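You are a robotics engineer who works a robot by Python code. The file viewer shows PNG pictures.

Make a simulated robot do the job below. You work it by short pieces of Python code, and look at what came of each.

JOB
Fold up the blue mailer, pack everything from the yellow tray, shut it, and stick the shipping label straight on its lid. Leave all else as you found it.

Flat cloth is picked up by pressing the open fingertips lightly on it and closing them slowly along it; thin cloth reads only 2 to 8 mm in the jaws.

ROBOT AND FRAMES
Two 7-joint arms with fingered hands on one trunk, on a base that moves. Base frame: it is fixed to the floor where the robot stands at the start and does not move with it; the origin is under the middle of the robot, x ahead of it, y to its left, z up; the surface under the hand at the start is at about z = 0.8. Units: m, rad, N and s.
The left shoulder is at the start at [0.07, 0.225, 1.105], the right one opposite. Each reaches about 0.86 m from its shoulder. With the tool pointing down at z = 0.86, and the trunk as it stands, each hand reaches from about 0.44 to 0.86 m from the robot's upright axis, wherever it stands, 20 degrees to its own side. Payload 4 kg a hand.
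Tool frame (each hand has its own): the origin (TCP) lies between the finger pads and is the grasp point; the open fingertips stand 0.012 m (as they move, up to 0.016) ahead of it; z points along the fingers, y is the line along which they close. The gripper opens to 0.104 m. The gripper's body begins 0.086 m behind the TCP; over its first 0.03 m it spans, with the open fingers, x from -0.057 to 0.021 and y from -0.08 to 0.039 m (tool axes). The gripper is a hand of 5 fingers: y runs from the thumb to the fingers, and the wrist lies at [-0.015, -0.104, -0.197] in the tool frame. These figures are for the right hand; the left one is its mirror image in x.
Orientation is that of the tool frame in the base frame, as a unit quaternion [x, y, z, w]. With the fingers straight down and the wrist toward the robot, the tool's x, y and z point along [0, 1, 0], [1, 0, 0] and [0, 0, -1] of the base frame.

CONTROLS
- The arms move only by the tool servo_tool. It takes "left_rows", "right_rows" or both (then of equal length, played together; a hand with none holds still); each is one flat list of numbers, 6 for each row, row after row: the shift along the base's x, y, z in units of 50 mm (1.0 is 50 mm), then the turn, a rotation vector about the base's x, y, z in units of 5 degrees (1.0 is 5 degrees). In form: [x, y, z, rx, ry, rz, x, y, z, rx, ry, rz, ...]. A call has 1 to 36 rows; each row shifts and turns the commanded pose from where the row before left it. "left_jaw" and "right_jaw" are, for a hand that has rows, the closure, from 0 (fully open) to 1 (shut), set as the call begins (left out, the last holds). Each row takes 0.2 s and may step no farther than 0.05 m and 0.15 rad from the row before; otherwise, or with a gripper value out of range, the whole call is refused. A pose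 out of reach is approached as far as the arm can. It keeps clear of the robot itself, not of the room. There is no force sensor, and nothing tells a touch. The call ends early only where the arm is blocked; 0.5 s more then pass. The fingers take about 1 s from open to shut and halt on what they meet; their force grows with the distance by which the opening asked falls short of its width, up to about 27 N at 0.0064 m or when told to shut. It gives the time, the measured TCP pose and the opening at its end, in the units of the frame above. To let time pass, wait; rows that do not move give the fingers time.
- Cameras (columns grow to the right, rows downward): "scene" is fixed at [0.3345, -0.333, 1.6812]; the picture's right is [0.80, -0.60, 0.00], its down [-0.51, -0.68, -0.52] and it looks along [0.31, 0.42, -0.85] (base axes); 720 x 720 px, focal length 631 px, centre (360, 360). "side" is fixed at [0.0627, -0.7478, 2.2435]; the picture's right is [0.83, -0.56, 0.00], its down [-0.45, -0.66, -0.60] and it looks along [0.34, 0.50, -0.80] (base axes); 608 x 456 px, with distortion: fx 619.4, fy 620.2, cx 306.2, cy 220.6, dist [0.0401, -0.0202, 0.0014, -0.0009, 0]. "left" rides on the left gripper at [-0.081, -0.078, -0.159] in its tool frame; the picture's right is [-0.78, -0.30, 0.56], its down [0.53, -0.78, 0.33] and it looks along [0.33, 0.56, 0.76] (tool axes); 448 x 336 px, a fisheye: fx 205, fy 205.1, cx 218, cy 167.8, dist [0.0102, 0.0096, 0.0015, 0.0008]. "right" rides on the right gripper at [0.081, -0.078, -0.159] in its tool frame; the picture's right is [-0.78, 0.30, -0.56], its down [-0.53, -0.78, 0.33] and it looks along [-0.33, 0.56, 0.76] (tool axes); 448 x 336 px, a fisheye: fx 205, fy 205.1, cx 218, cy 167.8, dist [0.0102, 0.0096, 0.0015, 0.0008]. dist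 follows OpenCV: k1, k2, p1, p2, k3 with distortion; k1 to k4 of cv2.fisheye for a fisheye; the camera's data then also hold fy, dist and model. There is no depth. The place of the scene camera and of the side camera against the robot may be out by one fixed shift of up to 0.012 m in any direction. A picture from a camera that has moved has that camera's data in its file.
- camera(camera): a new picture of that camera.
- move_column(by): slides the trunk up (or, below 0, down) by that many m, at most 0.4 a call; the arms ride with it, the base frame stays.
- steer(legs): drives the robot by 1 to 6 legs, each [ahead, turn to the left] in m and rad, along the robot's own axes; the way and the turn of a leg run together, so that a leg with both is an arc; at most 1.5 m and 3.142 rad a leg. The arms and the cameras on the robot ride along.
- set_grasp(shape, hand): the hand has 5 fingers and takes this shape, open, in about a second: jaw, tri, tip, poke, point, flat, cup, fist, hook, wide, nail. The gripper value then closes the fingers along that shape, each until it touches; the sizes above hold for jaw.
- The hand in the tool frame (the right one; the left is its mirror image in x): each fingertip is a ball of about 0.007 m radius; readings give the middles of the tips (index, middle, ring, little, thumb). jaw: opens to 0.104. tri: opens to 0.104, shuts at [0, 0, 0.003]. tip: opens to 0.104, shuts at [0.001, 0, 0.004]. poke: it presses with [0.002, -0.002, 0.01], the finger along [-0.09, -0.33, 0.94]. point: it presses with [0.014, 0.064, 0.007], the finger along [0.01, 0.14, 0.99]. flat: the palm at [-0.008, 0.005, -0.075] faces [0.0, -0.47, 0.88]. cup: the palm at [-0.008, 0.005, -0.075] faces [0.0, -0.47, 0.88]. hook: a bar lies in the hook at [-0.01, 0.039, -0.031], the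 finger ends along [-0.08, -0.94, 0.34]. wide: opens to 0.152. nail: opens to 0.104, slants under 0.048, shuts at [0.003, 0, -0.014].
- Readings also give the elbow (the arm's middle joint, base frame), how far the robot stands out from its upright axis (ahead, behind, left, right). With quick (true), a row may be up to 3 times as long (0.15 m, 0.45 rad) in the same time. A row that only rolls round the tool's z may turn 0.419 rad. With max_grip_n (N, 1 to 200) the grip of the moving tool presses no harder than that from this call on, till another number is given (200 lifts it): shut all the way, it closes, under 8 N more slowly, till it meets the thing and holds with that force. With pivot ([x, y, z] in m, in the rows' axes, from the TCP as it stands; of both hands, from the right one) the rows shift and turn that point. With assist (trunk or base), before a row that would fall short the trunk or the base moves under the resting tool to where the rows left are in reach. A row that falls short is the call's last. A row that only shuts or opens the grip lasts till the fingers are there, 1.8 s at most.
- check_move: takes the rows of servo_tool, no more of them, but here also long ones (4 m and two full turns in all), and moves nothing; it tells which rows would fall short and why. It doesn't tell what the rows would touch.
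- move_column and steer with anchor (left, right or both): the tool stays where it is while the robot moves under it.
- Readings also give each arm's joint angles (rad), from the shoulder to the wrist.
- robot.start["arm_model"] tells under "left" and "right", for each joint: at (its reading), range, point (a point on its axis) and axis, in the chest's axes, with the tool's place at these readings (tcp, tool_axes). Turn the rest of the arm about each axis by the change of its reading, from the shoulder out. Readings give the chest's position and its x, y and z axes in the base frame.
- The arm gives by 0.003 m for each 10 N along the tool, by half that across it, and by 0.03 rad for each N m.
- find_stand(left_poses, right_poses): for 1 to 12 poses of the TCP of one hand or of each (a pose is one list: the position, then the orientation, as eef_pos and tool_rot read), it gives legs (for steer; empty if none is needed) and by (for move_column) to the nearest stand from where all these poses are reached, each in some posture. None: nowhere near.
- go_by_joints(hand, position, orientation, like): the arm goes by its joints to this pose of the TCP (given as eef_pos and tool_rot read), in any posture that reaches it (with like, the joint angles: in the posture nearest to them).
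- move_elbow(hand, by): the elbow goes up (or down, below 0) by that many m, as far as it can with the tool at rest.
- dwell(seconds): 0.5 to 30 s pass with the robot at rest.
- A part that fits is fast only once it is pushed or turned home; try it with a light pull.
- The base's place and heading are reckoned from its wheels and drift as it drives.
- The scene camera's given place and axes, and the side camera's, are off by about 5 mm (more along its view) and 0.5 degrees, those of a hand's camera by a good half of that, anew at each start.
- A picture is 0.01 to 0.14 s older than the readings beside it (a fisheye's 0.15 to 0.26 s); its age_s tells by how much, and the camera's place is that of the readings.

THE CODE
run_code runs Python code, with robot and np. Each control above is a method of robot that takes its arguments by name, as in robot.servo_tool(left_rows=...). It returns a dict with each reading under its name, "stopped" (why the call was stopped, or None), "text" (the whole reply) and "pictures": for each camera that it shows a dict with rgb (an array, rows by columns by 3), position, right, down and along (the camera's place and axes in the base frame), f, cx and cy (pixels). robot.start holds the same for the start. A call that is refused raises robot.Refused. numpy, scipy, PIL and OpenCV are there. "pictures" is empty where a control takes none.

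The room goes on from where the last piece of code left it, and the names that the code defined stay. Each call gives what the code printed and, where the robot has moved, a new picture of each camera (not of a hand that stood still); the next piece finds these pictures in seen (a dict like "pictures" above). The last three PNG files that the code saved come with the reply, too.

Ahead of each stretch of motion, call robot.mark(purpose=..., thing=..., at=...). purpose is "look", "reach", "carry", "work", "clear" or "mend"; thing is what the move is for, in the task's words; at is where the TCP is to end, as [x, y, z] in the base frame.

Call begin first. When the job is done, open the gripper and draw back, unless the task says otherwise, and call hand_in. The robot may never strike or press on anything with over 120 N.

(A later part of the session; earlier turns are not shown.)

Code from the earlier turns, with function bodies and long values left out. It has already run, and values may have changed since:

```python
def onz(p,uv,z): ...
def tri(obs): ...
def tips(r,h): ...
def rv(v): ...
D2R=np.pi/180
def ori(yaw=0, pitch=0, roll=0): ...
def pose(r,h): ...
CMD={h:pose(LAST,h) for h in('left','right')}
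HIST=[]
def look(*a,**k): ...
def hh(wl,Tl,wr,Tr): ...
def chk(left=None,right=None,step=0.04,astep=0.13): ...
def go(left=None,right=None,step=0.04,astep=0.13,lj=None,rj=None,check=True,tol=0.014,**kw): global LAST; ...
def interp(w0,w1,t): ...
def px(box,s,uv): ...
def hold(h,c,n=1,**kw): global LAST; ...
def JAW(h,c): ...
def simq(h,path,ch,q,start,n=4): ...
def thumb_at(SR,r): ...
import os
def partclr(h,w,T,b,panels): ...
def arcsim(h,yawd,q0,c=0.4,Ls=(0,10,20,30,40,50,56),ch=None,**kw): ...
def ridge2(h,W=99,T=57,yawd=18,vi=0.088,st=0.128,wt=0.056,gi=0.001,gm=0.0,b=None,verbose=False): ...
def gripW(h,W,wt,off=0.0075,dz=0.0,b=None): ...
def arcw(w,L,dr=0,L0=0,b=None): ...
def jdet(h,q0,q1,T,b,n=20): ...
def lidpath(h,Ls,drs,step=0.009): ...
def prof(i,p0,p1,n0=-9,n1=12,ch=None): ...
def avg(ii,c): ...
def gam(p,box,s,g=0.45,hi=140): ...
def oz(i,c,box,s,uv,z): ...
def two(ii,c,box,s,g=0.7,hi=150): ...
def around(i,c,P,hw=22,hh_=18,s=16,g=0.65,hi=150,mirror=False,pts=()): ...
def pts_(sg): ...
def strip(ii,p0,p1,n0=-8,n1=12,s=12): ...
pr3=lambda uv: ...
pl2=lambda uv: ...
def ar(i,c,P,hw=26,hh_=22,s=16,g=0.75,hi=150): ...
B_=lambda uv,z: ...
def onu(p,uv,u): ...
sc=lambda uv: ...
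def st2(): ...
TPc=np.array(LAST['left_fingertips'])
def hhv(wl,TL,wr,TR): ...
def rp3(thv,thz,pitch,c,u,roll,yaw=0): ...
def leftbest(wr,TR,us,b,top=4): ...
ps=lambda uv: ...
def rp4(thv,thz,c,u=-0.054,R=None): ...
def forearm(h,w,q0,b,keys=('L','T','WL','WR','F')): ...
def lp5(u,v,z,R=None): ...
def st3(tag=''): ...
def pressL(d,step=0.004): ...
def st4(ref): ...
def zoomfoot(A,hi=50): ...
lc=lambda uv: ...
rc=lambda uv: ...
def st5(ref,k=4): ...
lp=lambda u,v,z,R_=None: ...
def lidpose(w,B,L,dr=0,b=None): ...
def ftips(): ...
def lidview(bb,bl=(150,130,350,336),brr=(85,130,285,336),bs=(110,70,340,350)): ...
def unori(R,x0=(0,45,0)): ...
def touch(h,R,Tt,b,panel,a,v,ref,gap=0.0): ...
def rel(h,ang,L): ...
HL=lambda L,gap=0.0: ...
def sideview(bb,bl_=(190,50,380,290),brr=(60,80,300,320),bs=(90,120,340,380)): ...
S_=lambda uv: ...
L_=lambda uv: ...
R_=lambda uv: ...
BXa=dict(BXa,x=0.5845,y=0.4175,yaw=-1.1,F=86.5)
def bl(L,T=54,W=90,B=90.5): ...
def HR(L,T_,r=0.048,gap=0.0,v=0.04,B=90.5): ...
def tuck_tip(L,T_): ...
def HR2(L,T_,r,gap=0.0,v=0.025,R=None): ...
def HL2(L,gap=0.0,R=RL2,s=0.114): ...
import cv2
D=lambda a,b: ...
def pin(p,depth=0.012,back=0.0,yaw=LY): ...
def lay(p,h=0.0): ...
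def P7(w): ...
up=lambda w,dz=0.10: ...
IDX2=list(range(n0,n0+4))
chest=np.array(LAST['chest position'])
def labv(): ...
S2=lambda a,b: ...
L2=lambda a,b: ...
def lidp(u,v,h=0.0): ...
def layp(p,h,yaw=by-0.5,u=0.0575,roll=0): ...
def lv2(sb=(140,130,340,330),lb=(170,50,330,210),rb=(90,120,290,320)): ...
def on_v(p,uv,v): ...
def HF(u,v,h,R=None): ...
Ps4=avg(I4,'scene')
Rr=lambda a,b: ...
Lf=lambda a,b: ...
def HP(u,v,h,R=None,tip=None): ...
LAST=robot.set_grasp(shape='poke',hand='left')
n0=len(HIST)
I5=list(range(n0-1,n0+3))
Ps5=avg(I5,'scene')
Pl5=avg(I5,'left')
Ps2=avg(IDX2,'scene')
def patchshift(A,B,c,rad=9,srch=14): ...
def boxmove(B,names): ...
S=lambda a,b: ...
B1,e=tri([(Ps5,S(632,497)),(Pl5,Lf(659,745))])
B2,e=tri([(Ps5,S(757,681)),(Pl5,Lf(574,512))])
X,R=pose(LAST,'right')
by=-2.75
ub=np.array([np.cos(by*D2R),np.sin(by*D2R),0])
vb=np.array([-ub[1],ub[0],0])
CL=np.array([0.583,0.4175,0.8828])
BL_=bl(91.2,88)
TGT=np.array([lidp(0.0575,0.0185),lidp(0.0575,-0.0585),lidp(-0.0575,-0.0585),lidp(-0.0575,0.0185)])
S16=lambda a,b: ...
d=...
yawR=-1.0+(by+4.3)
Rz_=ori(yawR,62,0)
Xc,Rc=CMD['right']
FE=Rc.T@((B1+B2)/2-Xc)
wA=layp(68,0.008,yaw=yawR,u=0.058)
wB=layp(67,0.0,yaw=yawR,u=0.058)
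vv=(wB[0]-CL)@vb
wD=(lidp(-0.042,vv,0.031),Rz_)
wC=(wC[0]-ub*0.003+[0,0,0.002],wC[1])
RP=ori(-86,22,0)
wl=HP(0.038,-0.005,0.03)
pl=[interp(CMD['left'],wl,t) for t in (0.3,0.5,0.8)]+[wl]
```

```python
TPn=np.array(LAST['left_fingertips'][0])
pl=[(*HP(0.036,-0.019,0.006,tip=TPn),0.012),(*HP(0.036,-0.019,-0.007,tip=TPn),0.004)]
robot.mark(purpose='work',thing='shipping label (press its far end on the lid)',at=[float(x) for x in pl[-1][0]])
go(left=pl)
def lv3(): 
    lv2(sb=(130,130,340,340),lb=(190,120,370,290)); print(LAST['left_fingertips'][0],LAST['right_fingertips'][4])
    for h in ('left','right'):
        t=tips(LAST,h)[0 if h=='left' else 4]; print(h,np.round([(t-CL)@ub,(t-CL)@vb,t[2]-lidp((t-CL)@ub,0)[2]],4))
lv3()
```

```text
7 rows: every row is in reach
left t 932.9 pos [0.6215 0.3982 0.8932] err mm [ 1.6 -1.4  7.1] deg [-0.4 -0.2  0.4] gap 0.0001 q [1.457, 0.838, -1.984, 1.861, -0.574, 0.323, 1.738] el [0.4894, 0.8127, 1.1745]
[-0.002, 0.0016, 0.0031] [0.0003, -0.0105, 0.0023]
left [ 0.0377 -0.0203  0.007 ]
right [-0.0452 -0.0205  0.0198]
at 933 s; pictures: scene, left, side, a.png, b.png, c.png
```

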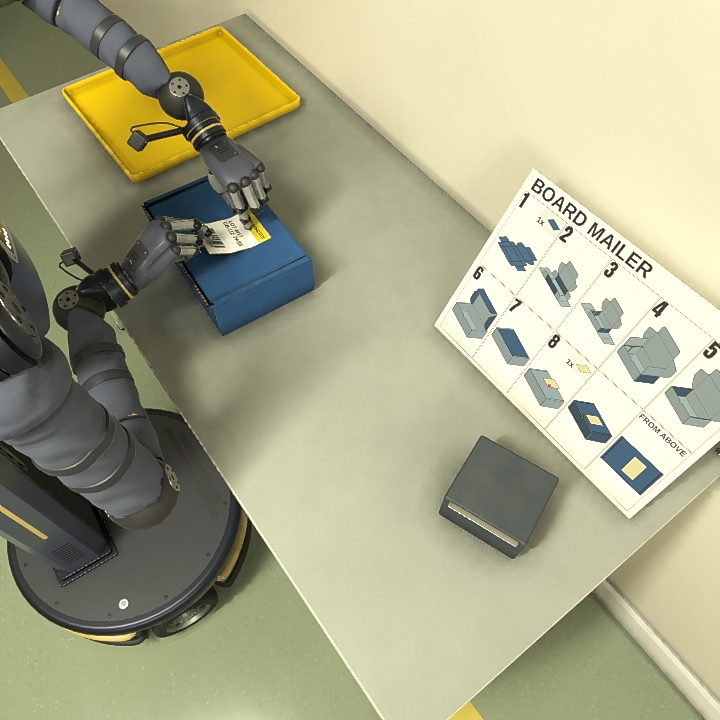

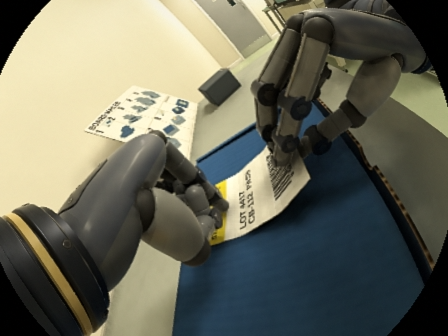

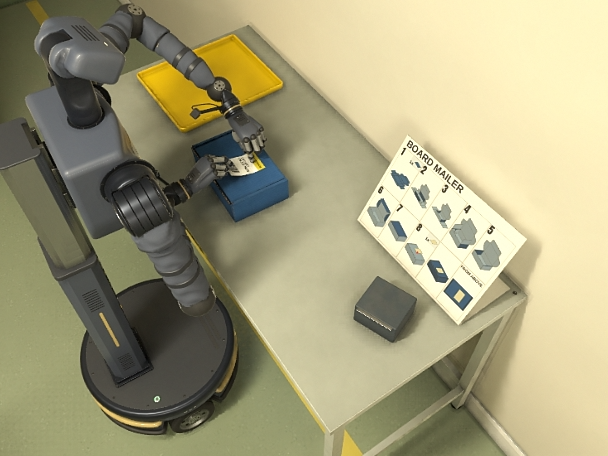

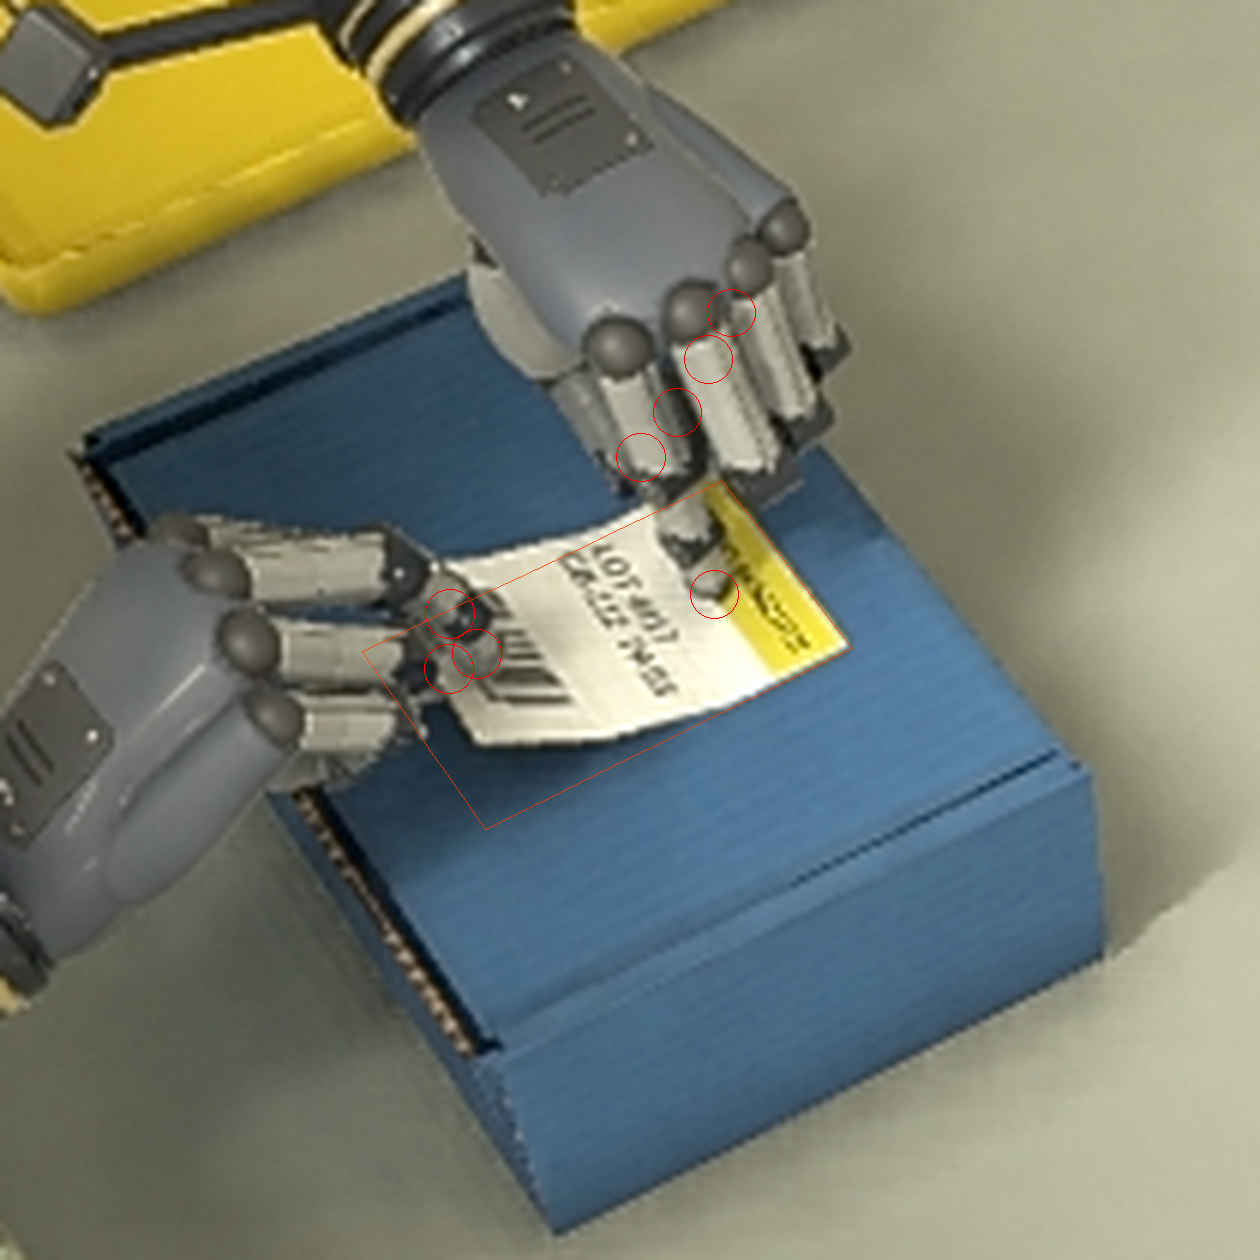

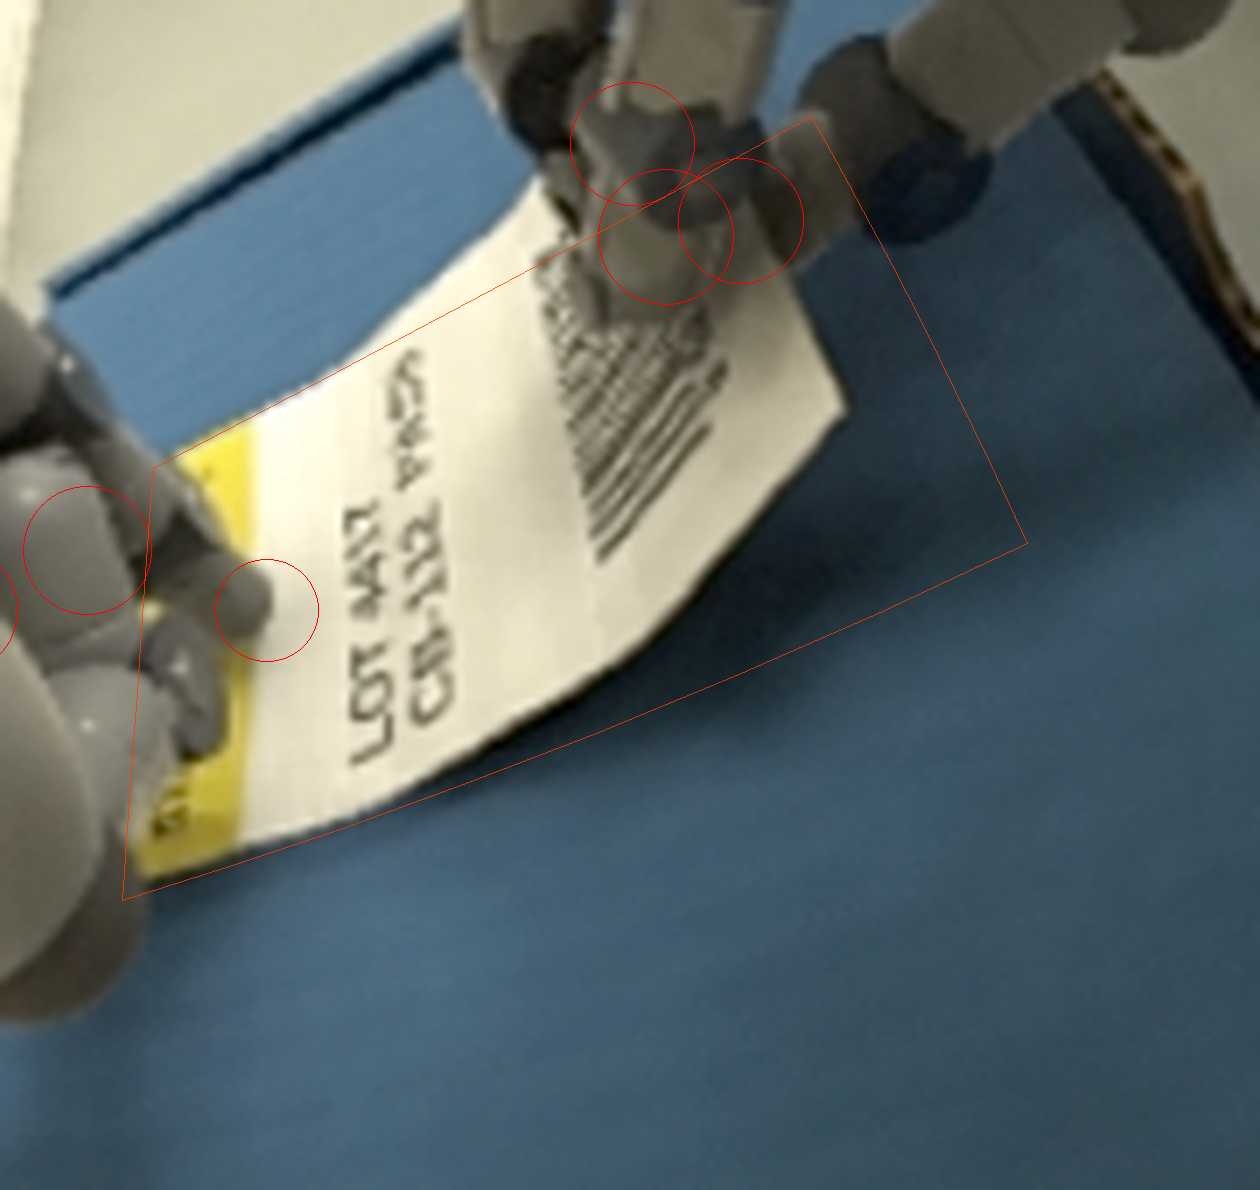

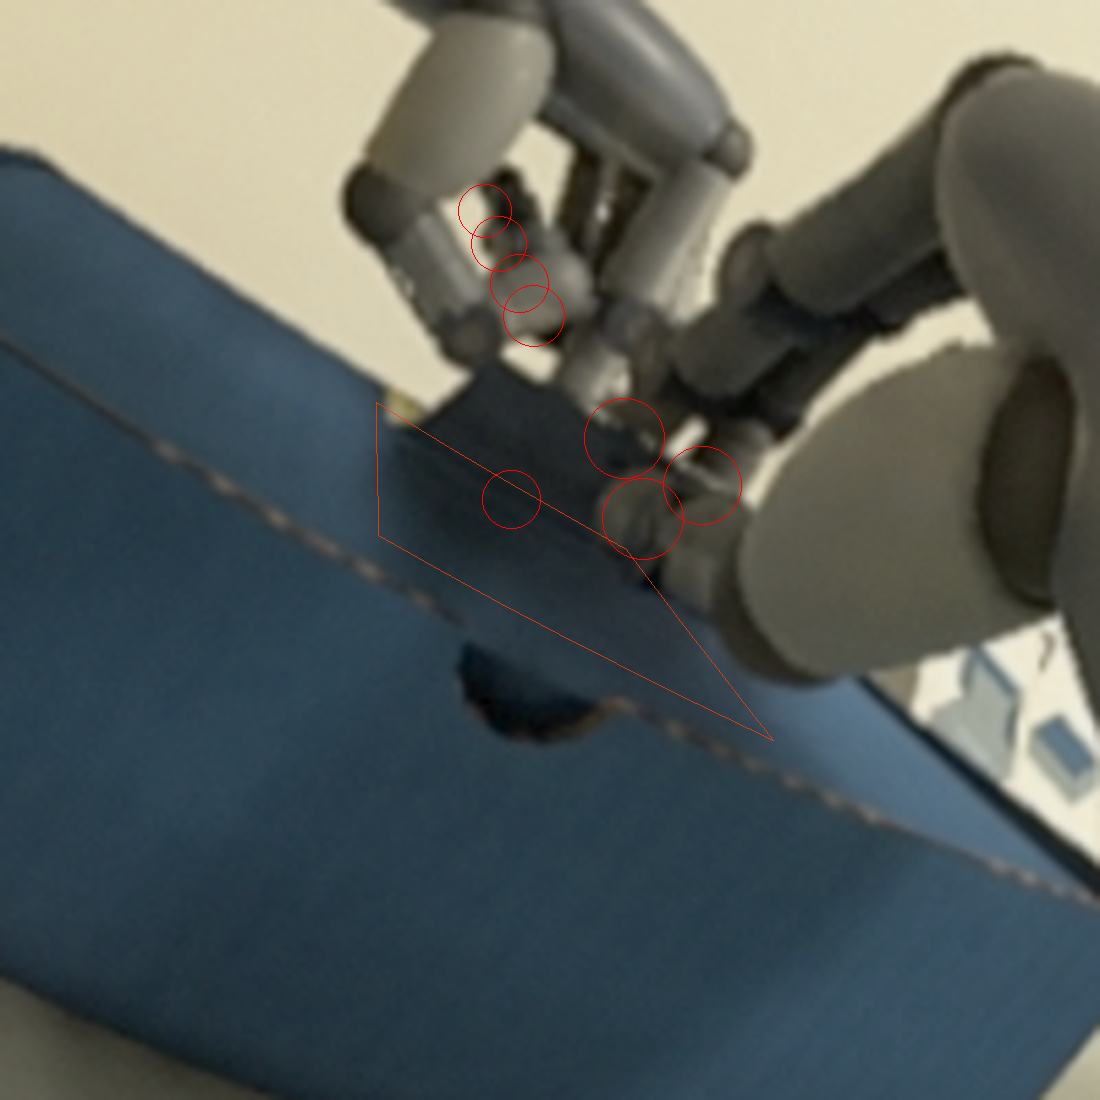

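```python
X,R=CMD['right']
robot.mark(purpose='clear',thing='shipping label',at=[float(x) for x in X-ub*0.06])
hold('right',0.85,max_grip_n=200)
go(right=[(X-ub*0.015+[0,0,0.001],R,0.004)])
lv3()
```

```text
t 934.6 None [0.5397, 0.3991, 0.9117] 0.0206 [[0.009, 0.0147, 0.0035], [-0.0097, 0.0138, 0.0039], [-0.025, -0.009, -0.0565], [-0.037, -0.0084, -0.0618], [-0.0004, -0.0221, 0.0034]]
4 rows: every row is in reach
right t 936.6 pos [0.5257 0.3983 0.9124] err mm [ 0.6 -0.9 -1.2] deg [ 0.1 -0.1  0.4] gap 0.0174 q [0.115, 0.269, -1.466, 1.969, 1.576, 1.405, -1.689] el [0.2632, 0.0719, 0.8896]
[-0.002, 0.0016, 0.0031] [0.0002, -0.0163, 0.0024]
left [ 0.0354 -0.0214  0.0072]
right [-0.0618 -0.0221  0.0159]
at 937 s; pictures: scene, right, side, a.png, b.png, c.png
```

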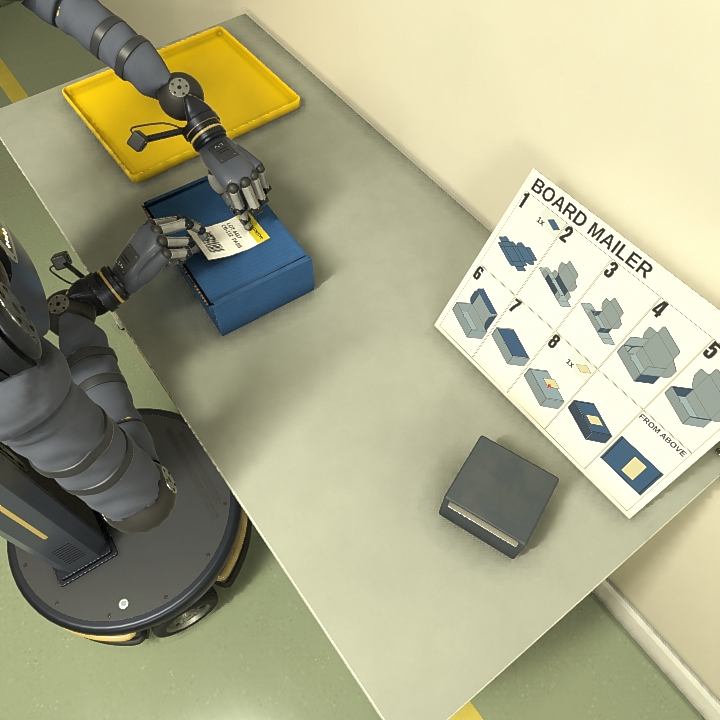

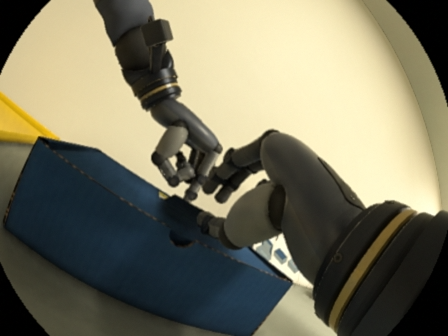

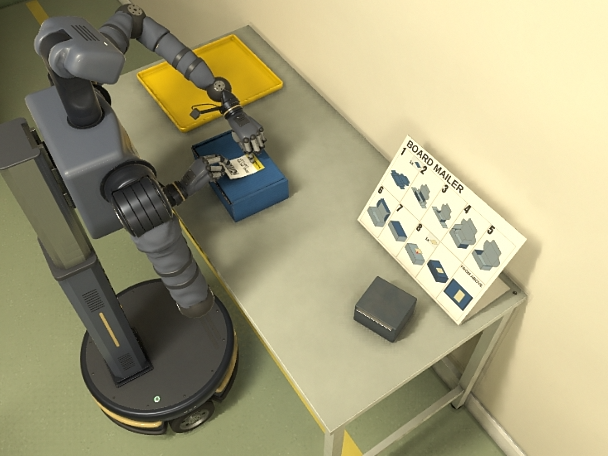

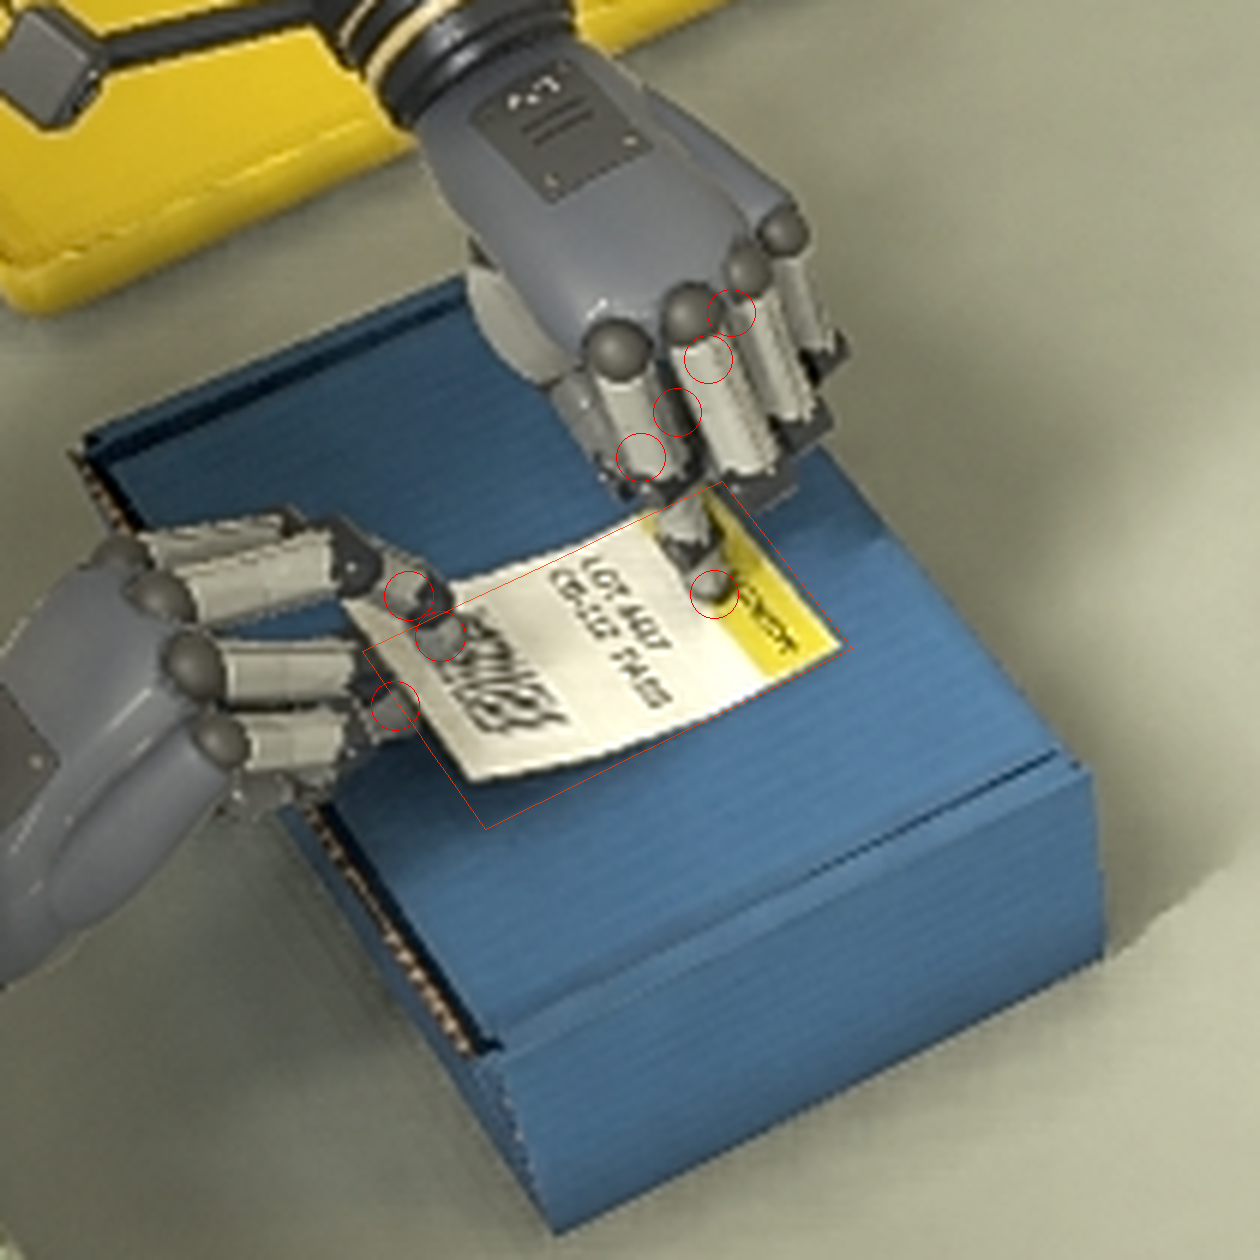

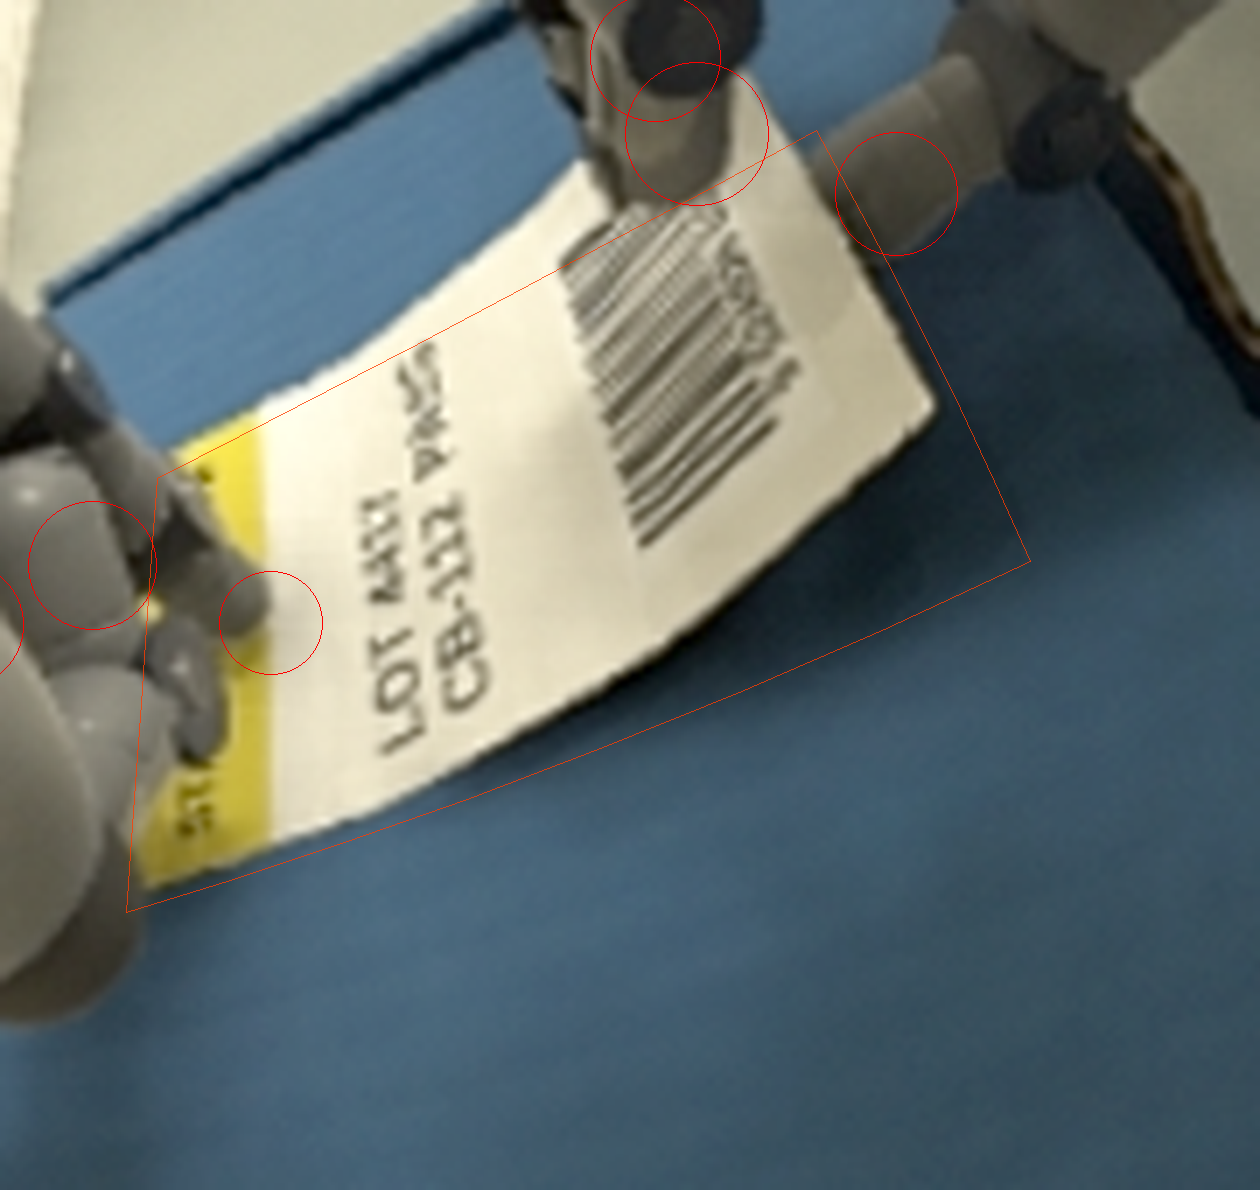

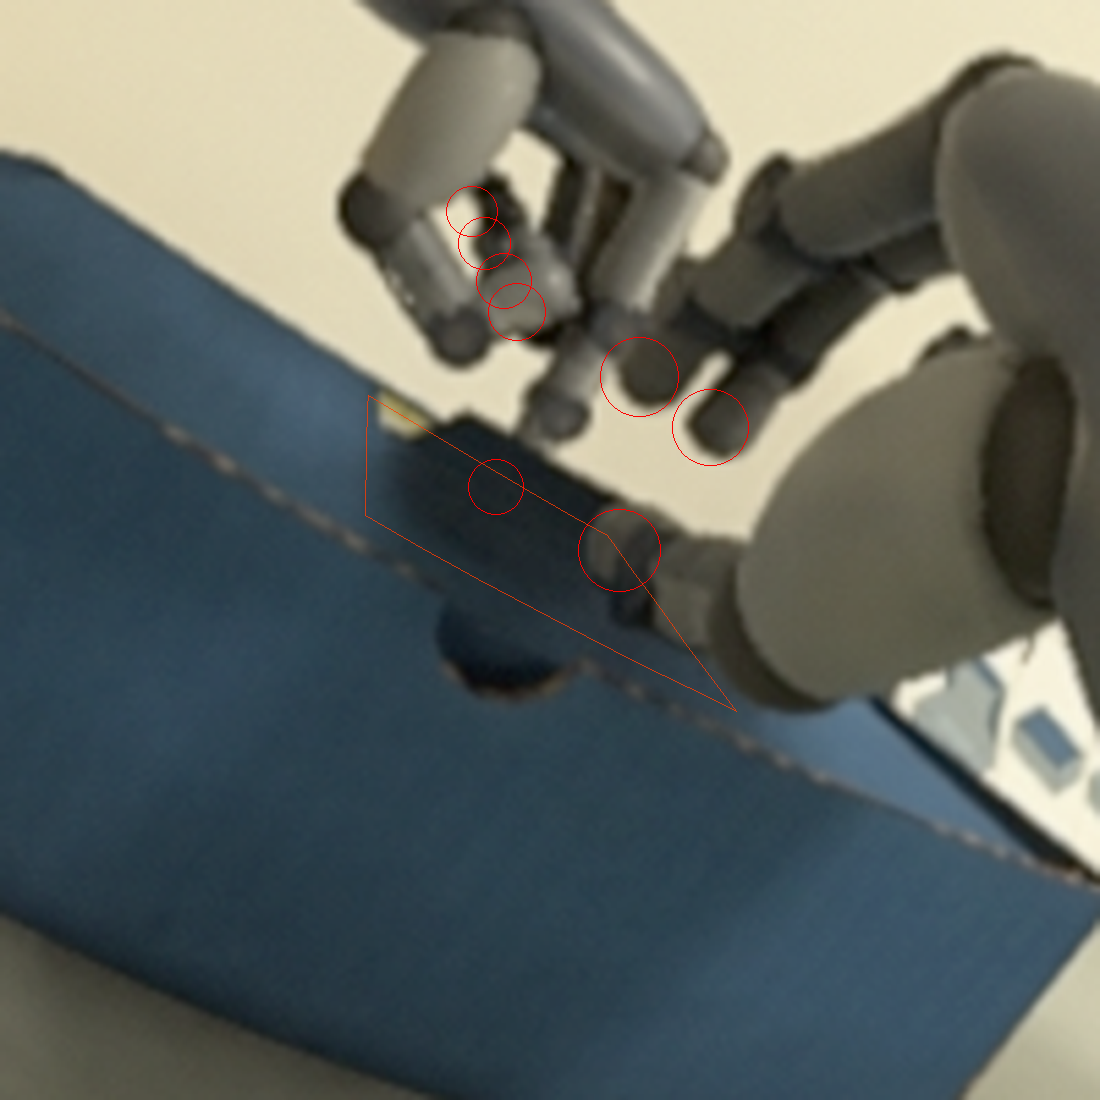

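```python
X,R=CMD['right']
go(right=[(X-ub*0.008,R,0.003),(X-ub*0.028+[0,0,0.004],R,0.007)])
lv3()
```

```text
6 rows: every row is in reach
right t 938.3 pos [0.497  0.4013 0.9189] err mm [-0.1  0.7  1.3] deg [-0.  -0.2  0.3] gap 0.0174 q [0.063, 0.265, -1.504, 1.997, 1.513, 1.433, -1.716] el [0.2424, 0.0737, 0.886]
[-0.002, 0.0016, 0.0031] [0.0002, -0.0163, 0.0024]
left [ 0.0355 -0.0216  0.0071]
right [-0.0906 -0.0205  0.0232]
at 938 s; pictures: scene, right, side, a.png, b.png, c.png
```

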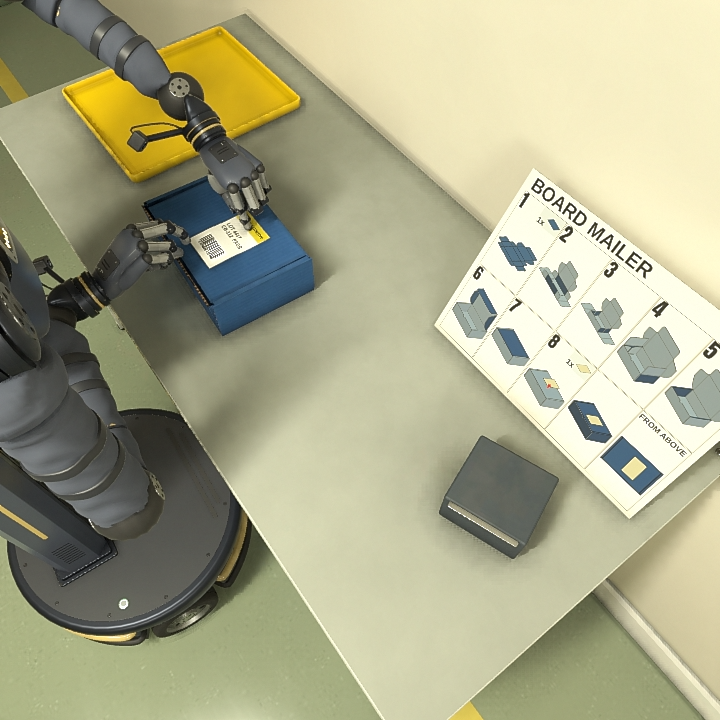

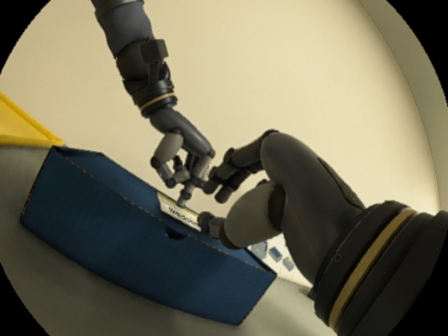

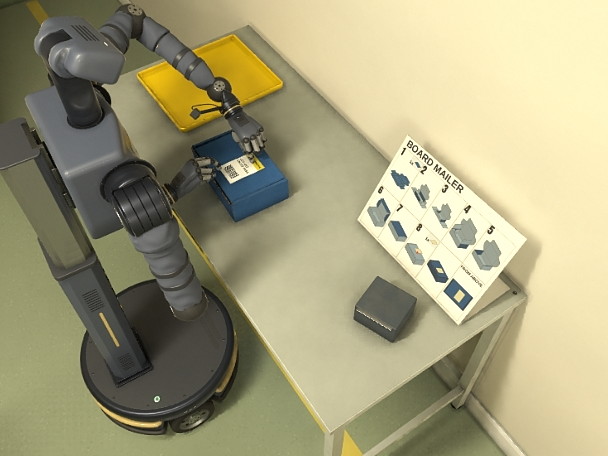

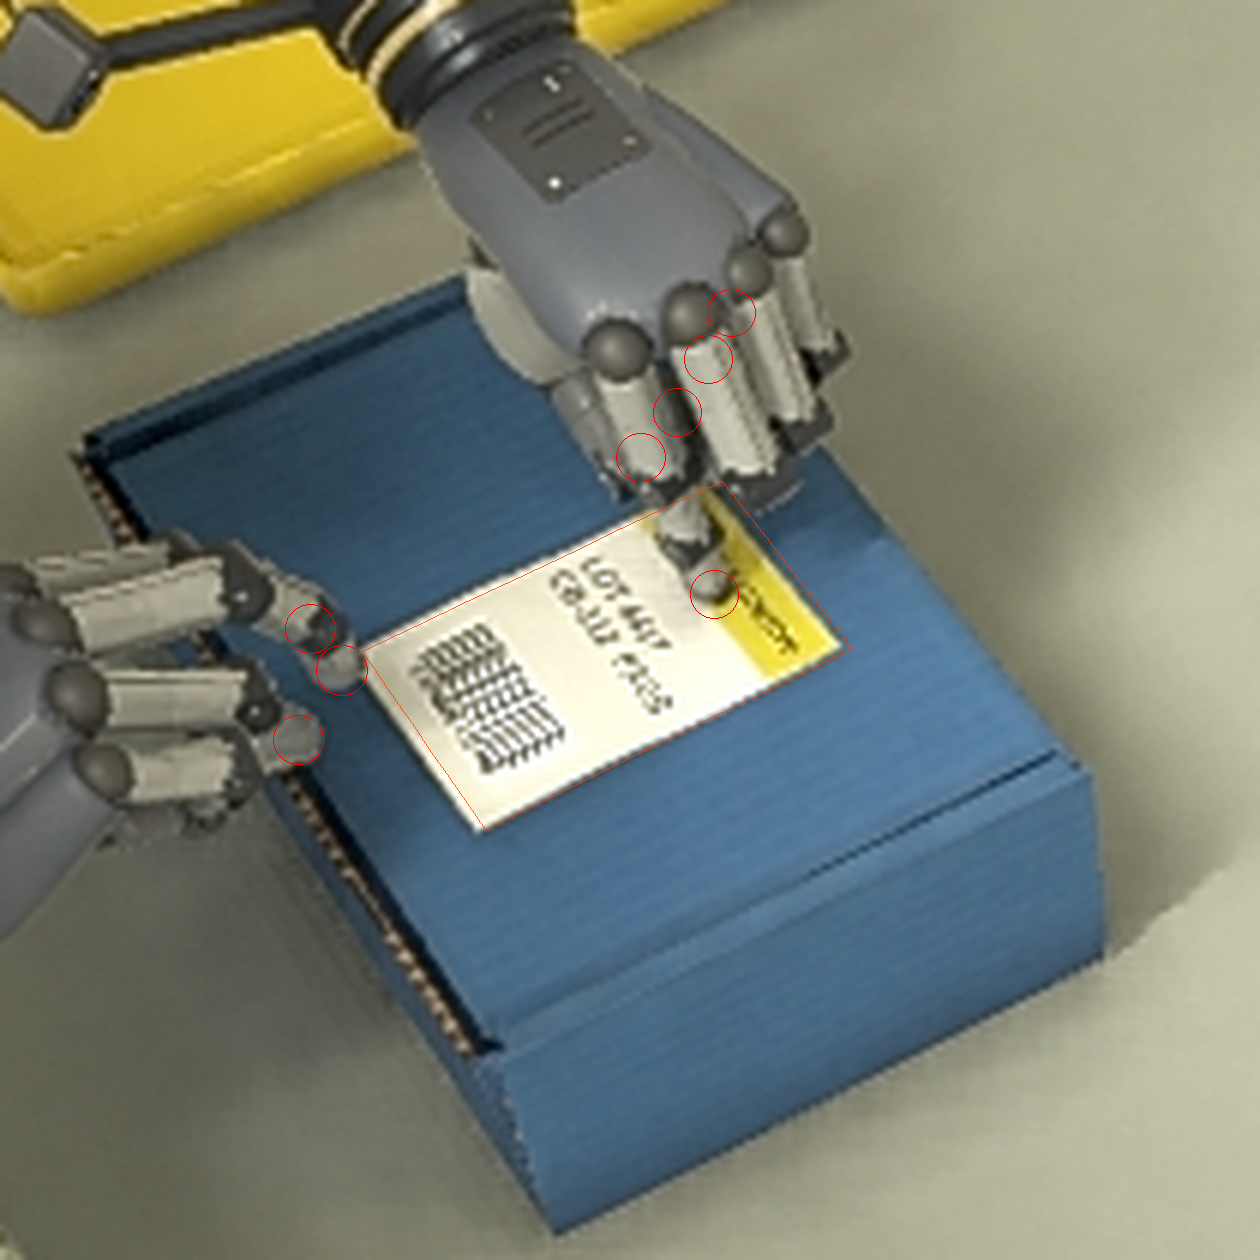

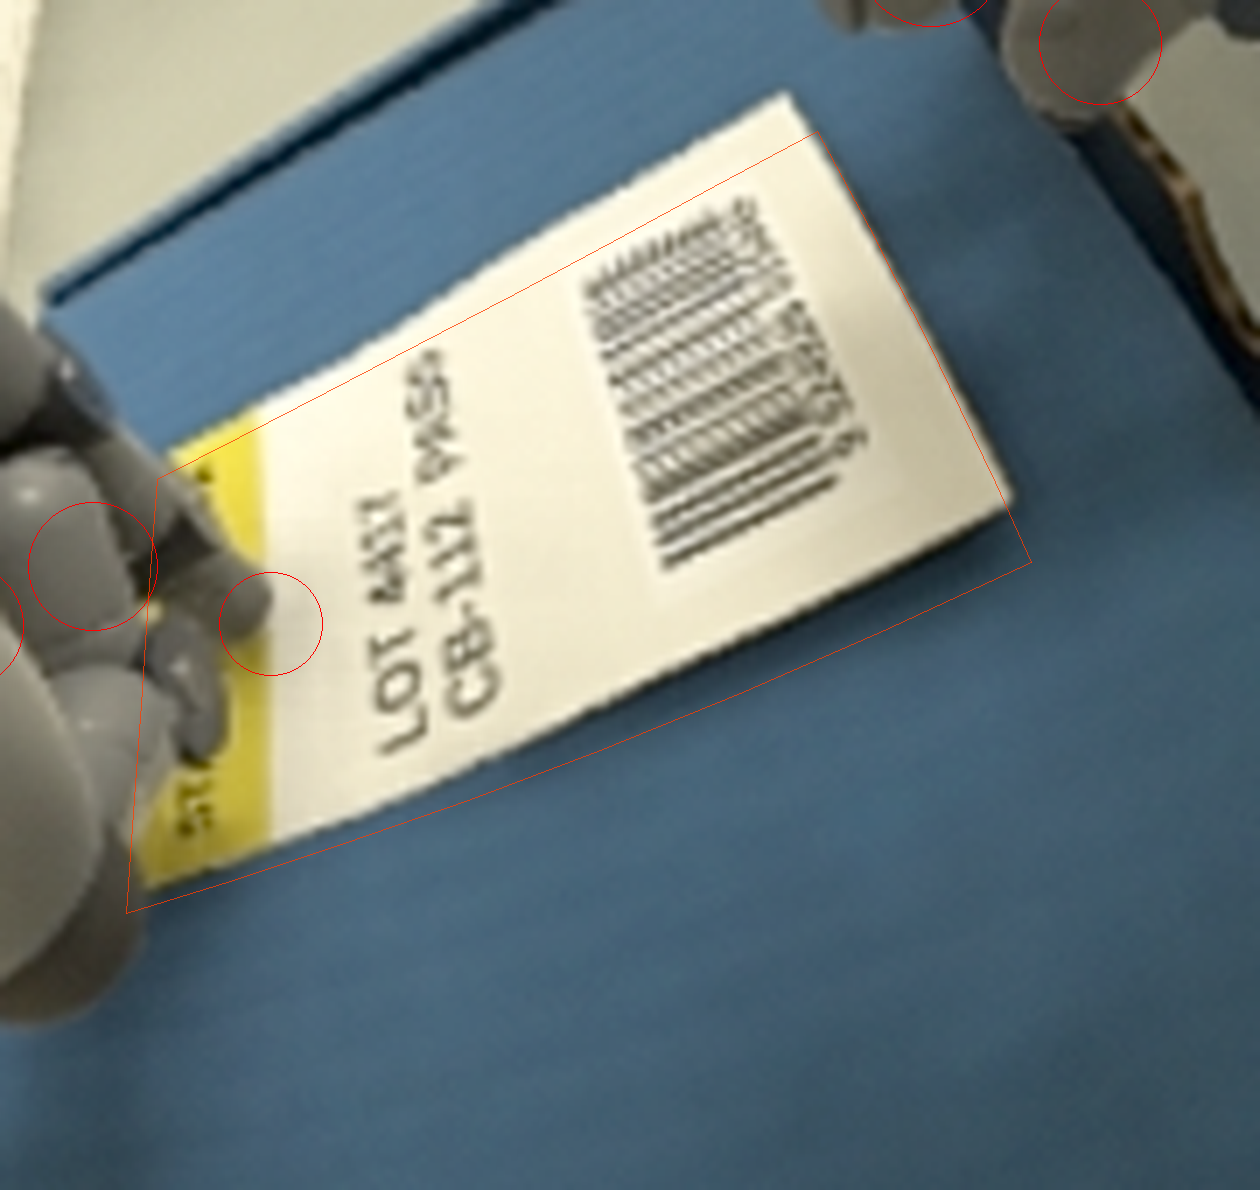

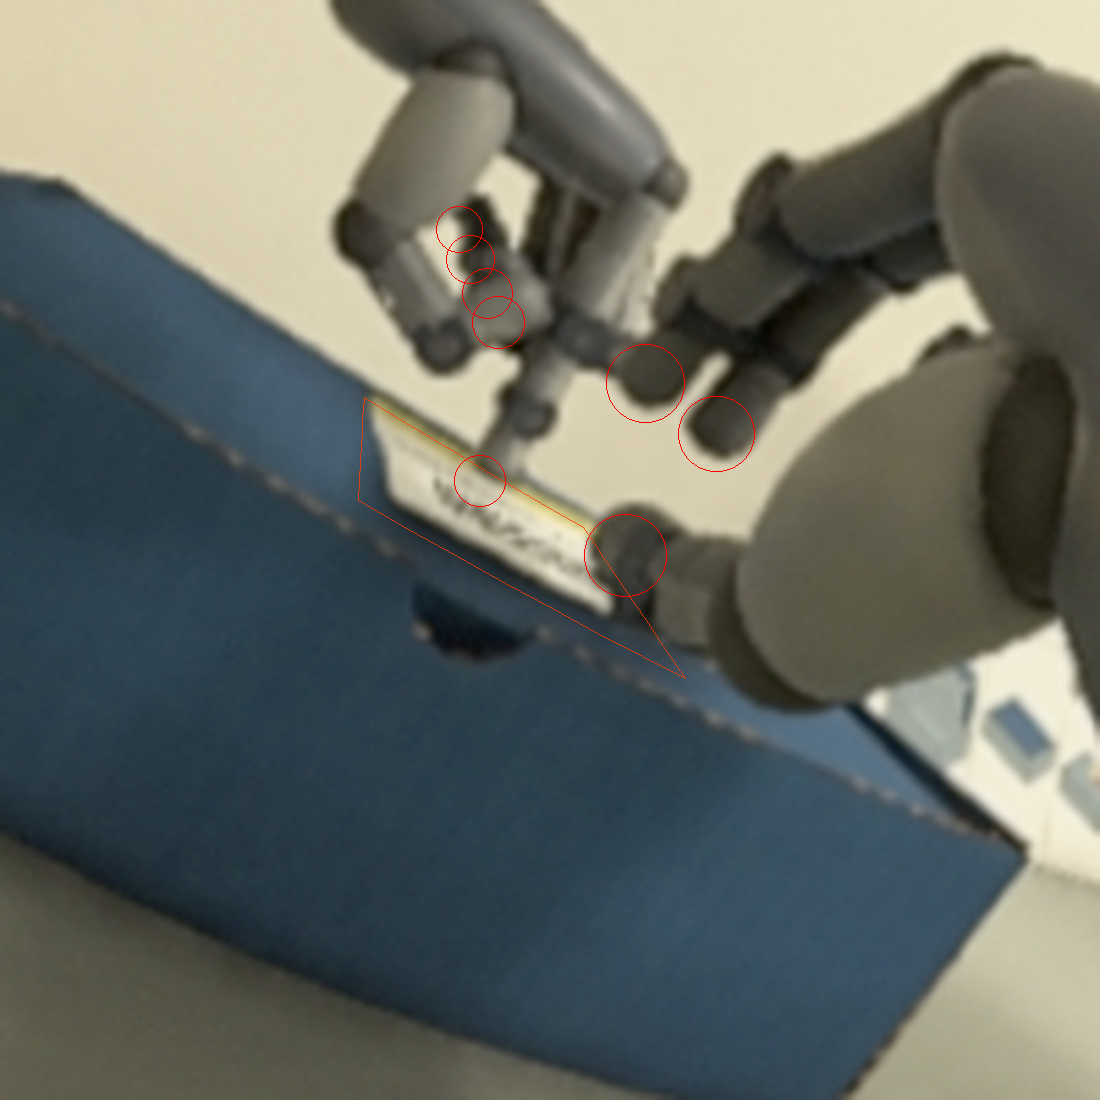

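```python
R1=ori(-86,25,0); R2=ori(-86,28,0)
P=lambda u,h,R,st:(*HP(u,-0.02,h,R=R,tip=TPn),st)
pl=[P(0.035,0.004,RP,0.006),P(0.02,0.014,R1,0.02),P(0.0,0.006,R1,0.015),P(0.0,-0.0045,R1,0.004),P(0.0,-0.0045,R1,0.004),P(0.0,-0.0045,R1,0.004)]
X,R=CMD['right']; wr=(np.array([0.44,0.315,0.945]),ori(12,58,0))
pr=[(X+[-0.02,-0.015,0.008],ori(3,61,0)),(X+[-0.04,-0.045,0.017],ori(7,60,0)),wr]
print(simq('left',[pl[3][:2],P(-0.042,0,R2,0)[:2]],chest,LAST['left_joint angles'],CMD['left']), hh(P(-0.042,0,R2,0),TPc,wr,JAW('right',0.3)))
robot.mark(purpose='work',thing='shipping label (press it down)',at=[float(x) for x in pl[-1][0]])
go(left=pl,right=pr,rj=0.3)
print(np.round(tips(LAST,'left')[0]-lidp(0,-0.02),4))
pl=[P(0.0,0.004,R1,0.006),P(-0.02,0.013,R2,0.02),P(-0.042,0.006,R2,0.015),P(-0.042,-0.0045,R2,0.004),P(-0.042,-0.0045,R2,0.004),P(-0.042,-0.0045,R2,0.004)]
robot.mark(purpose='work',thing='shipping label (press it down)',at=[float(x) for x in pl[-1][0]])
go(left=pl)
lv3()
```

```text
[(array([ 1.3806,  0.9046, -1.961 ,  1.9632, -0.5826,  0.2689,  1.6777]), np.float64(1.5549104722894126e-07), array([0.4694, 0.8313, 1.1606])), (array([ 1.2965,  0.9905, -1.932 ,  2.0914, -0.5953,  0.2091,  1.6142]), np.float64(1.9202846027760425e-07), array([0.4444, 0.8502, 1.1493]))] palm-f0 86
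10 rows: every row is in reach
left t 940.8 pos [0.5835 0.4024 0.8925] err mm [-0.3  2.   5.1] deg [-0.3  0.   0.3] gap 0.0001 q [1.388, 0.915, -1.963, 1.974, -0.578, 0.265, 1.677] el [0.4666, 0.8332, 1.1644]
right t 940.8 pos [0.4425 0.3165 0.9456] err mm [2.5 1.5 0.6] deg [-0.1  0.2  0.1] gap 0.0704 q [0.051, 0.703, -1.628, 2.388, 1.522, 1.349, -1.667] el [0.2254, -0.0513, 0.9449]
[-0.0006  0.0032  0.0073]
11 rows: every row is in reach
left t 943.3 pos [0.5415 0.4017 0.8903] err mm [-0.4 -0.8  4.2] deg [-0.4  0.1  0.1] gap 0.0001 q [1.276, 0.997, -1.92, 2.091, -0.578, 0.209, 1.59] el [0.4435, 0.8528, 1.1454]
[-0.0027, 0.001, 0.0034] [0.0003, -0.0449, 0.0032]
left [-0.0431 -0.0206  0.0062]
right [-0.156  -0.1132  0.0275]
at 943 s; pictures: scene, right, left, side, a.png, b.png, c.png
```

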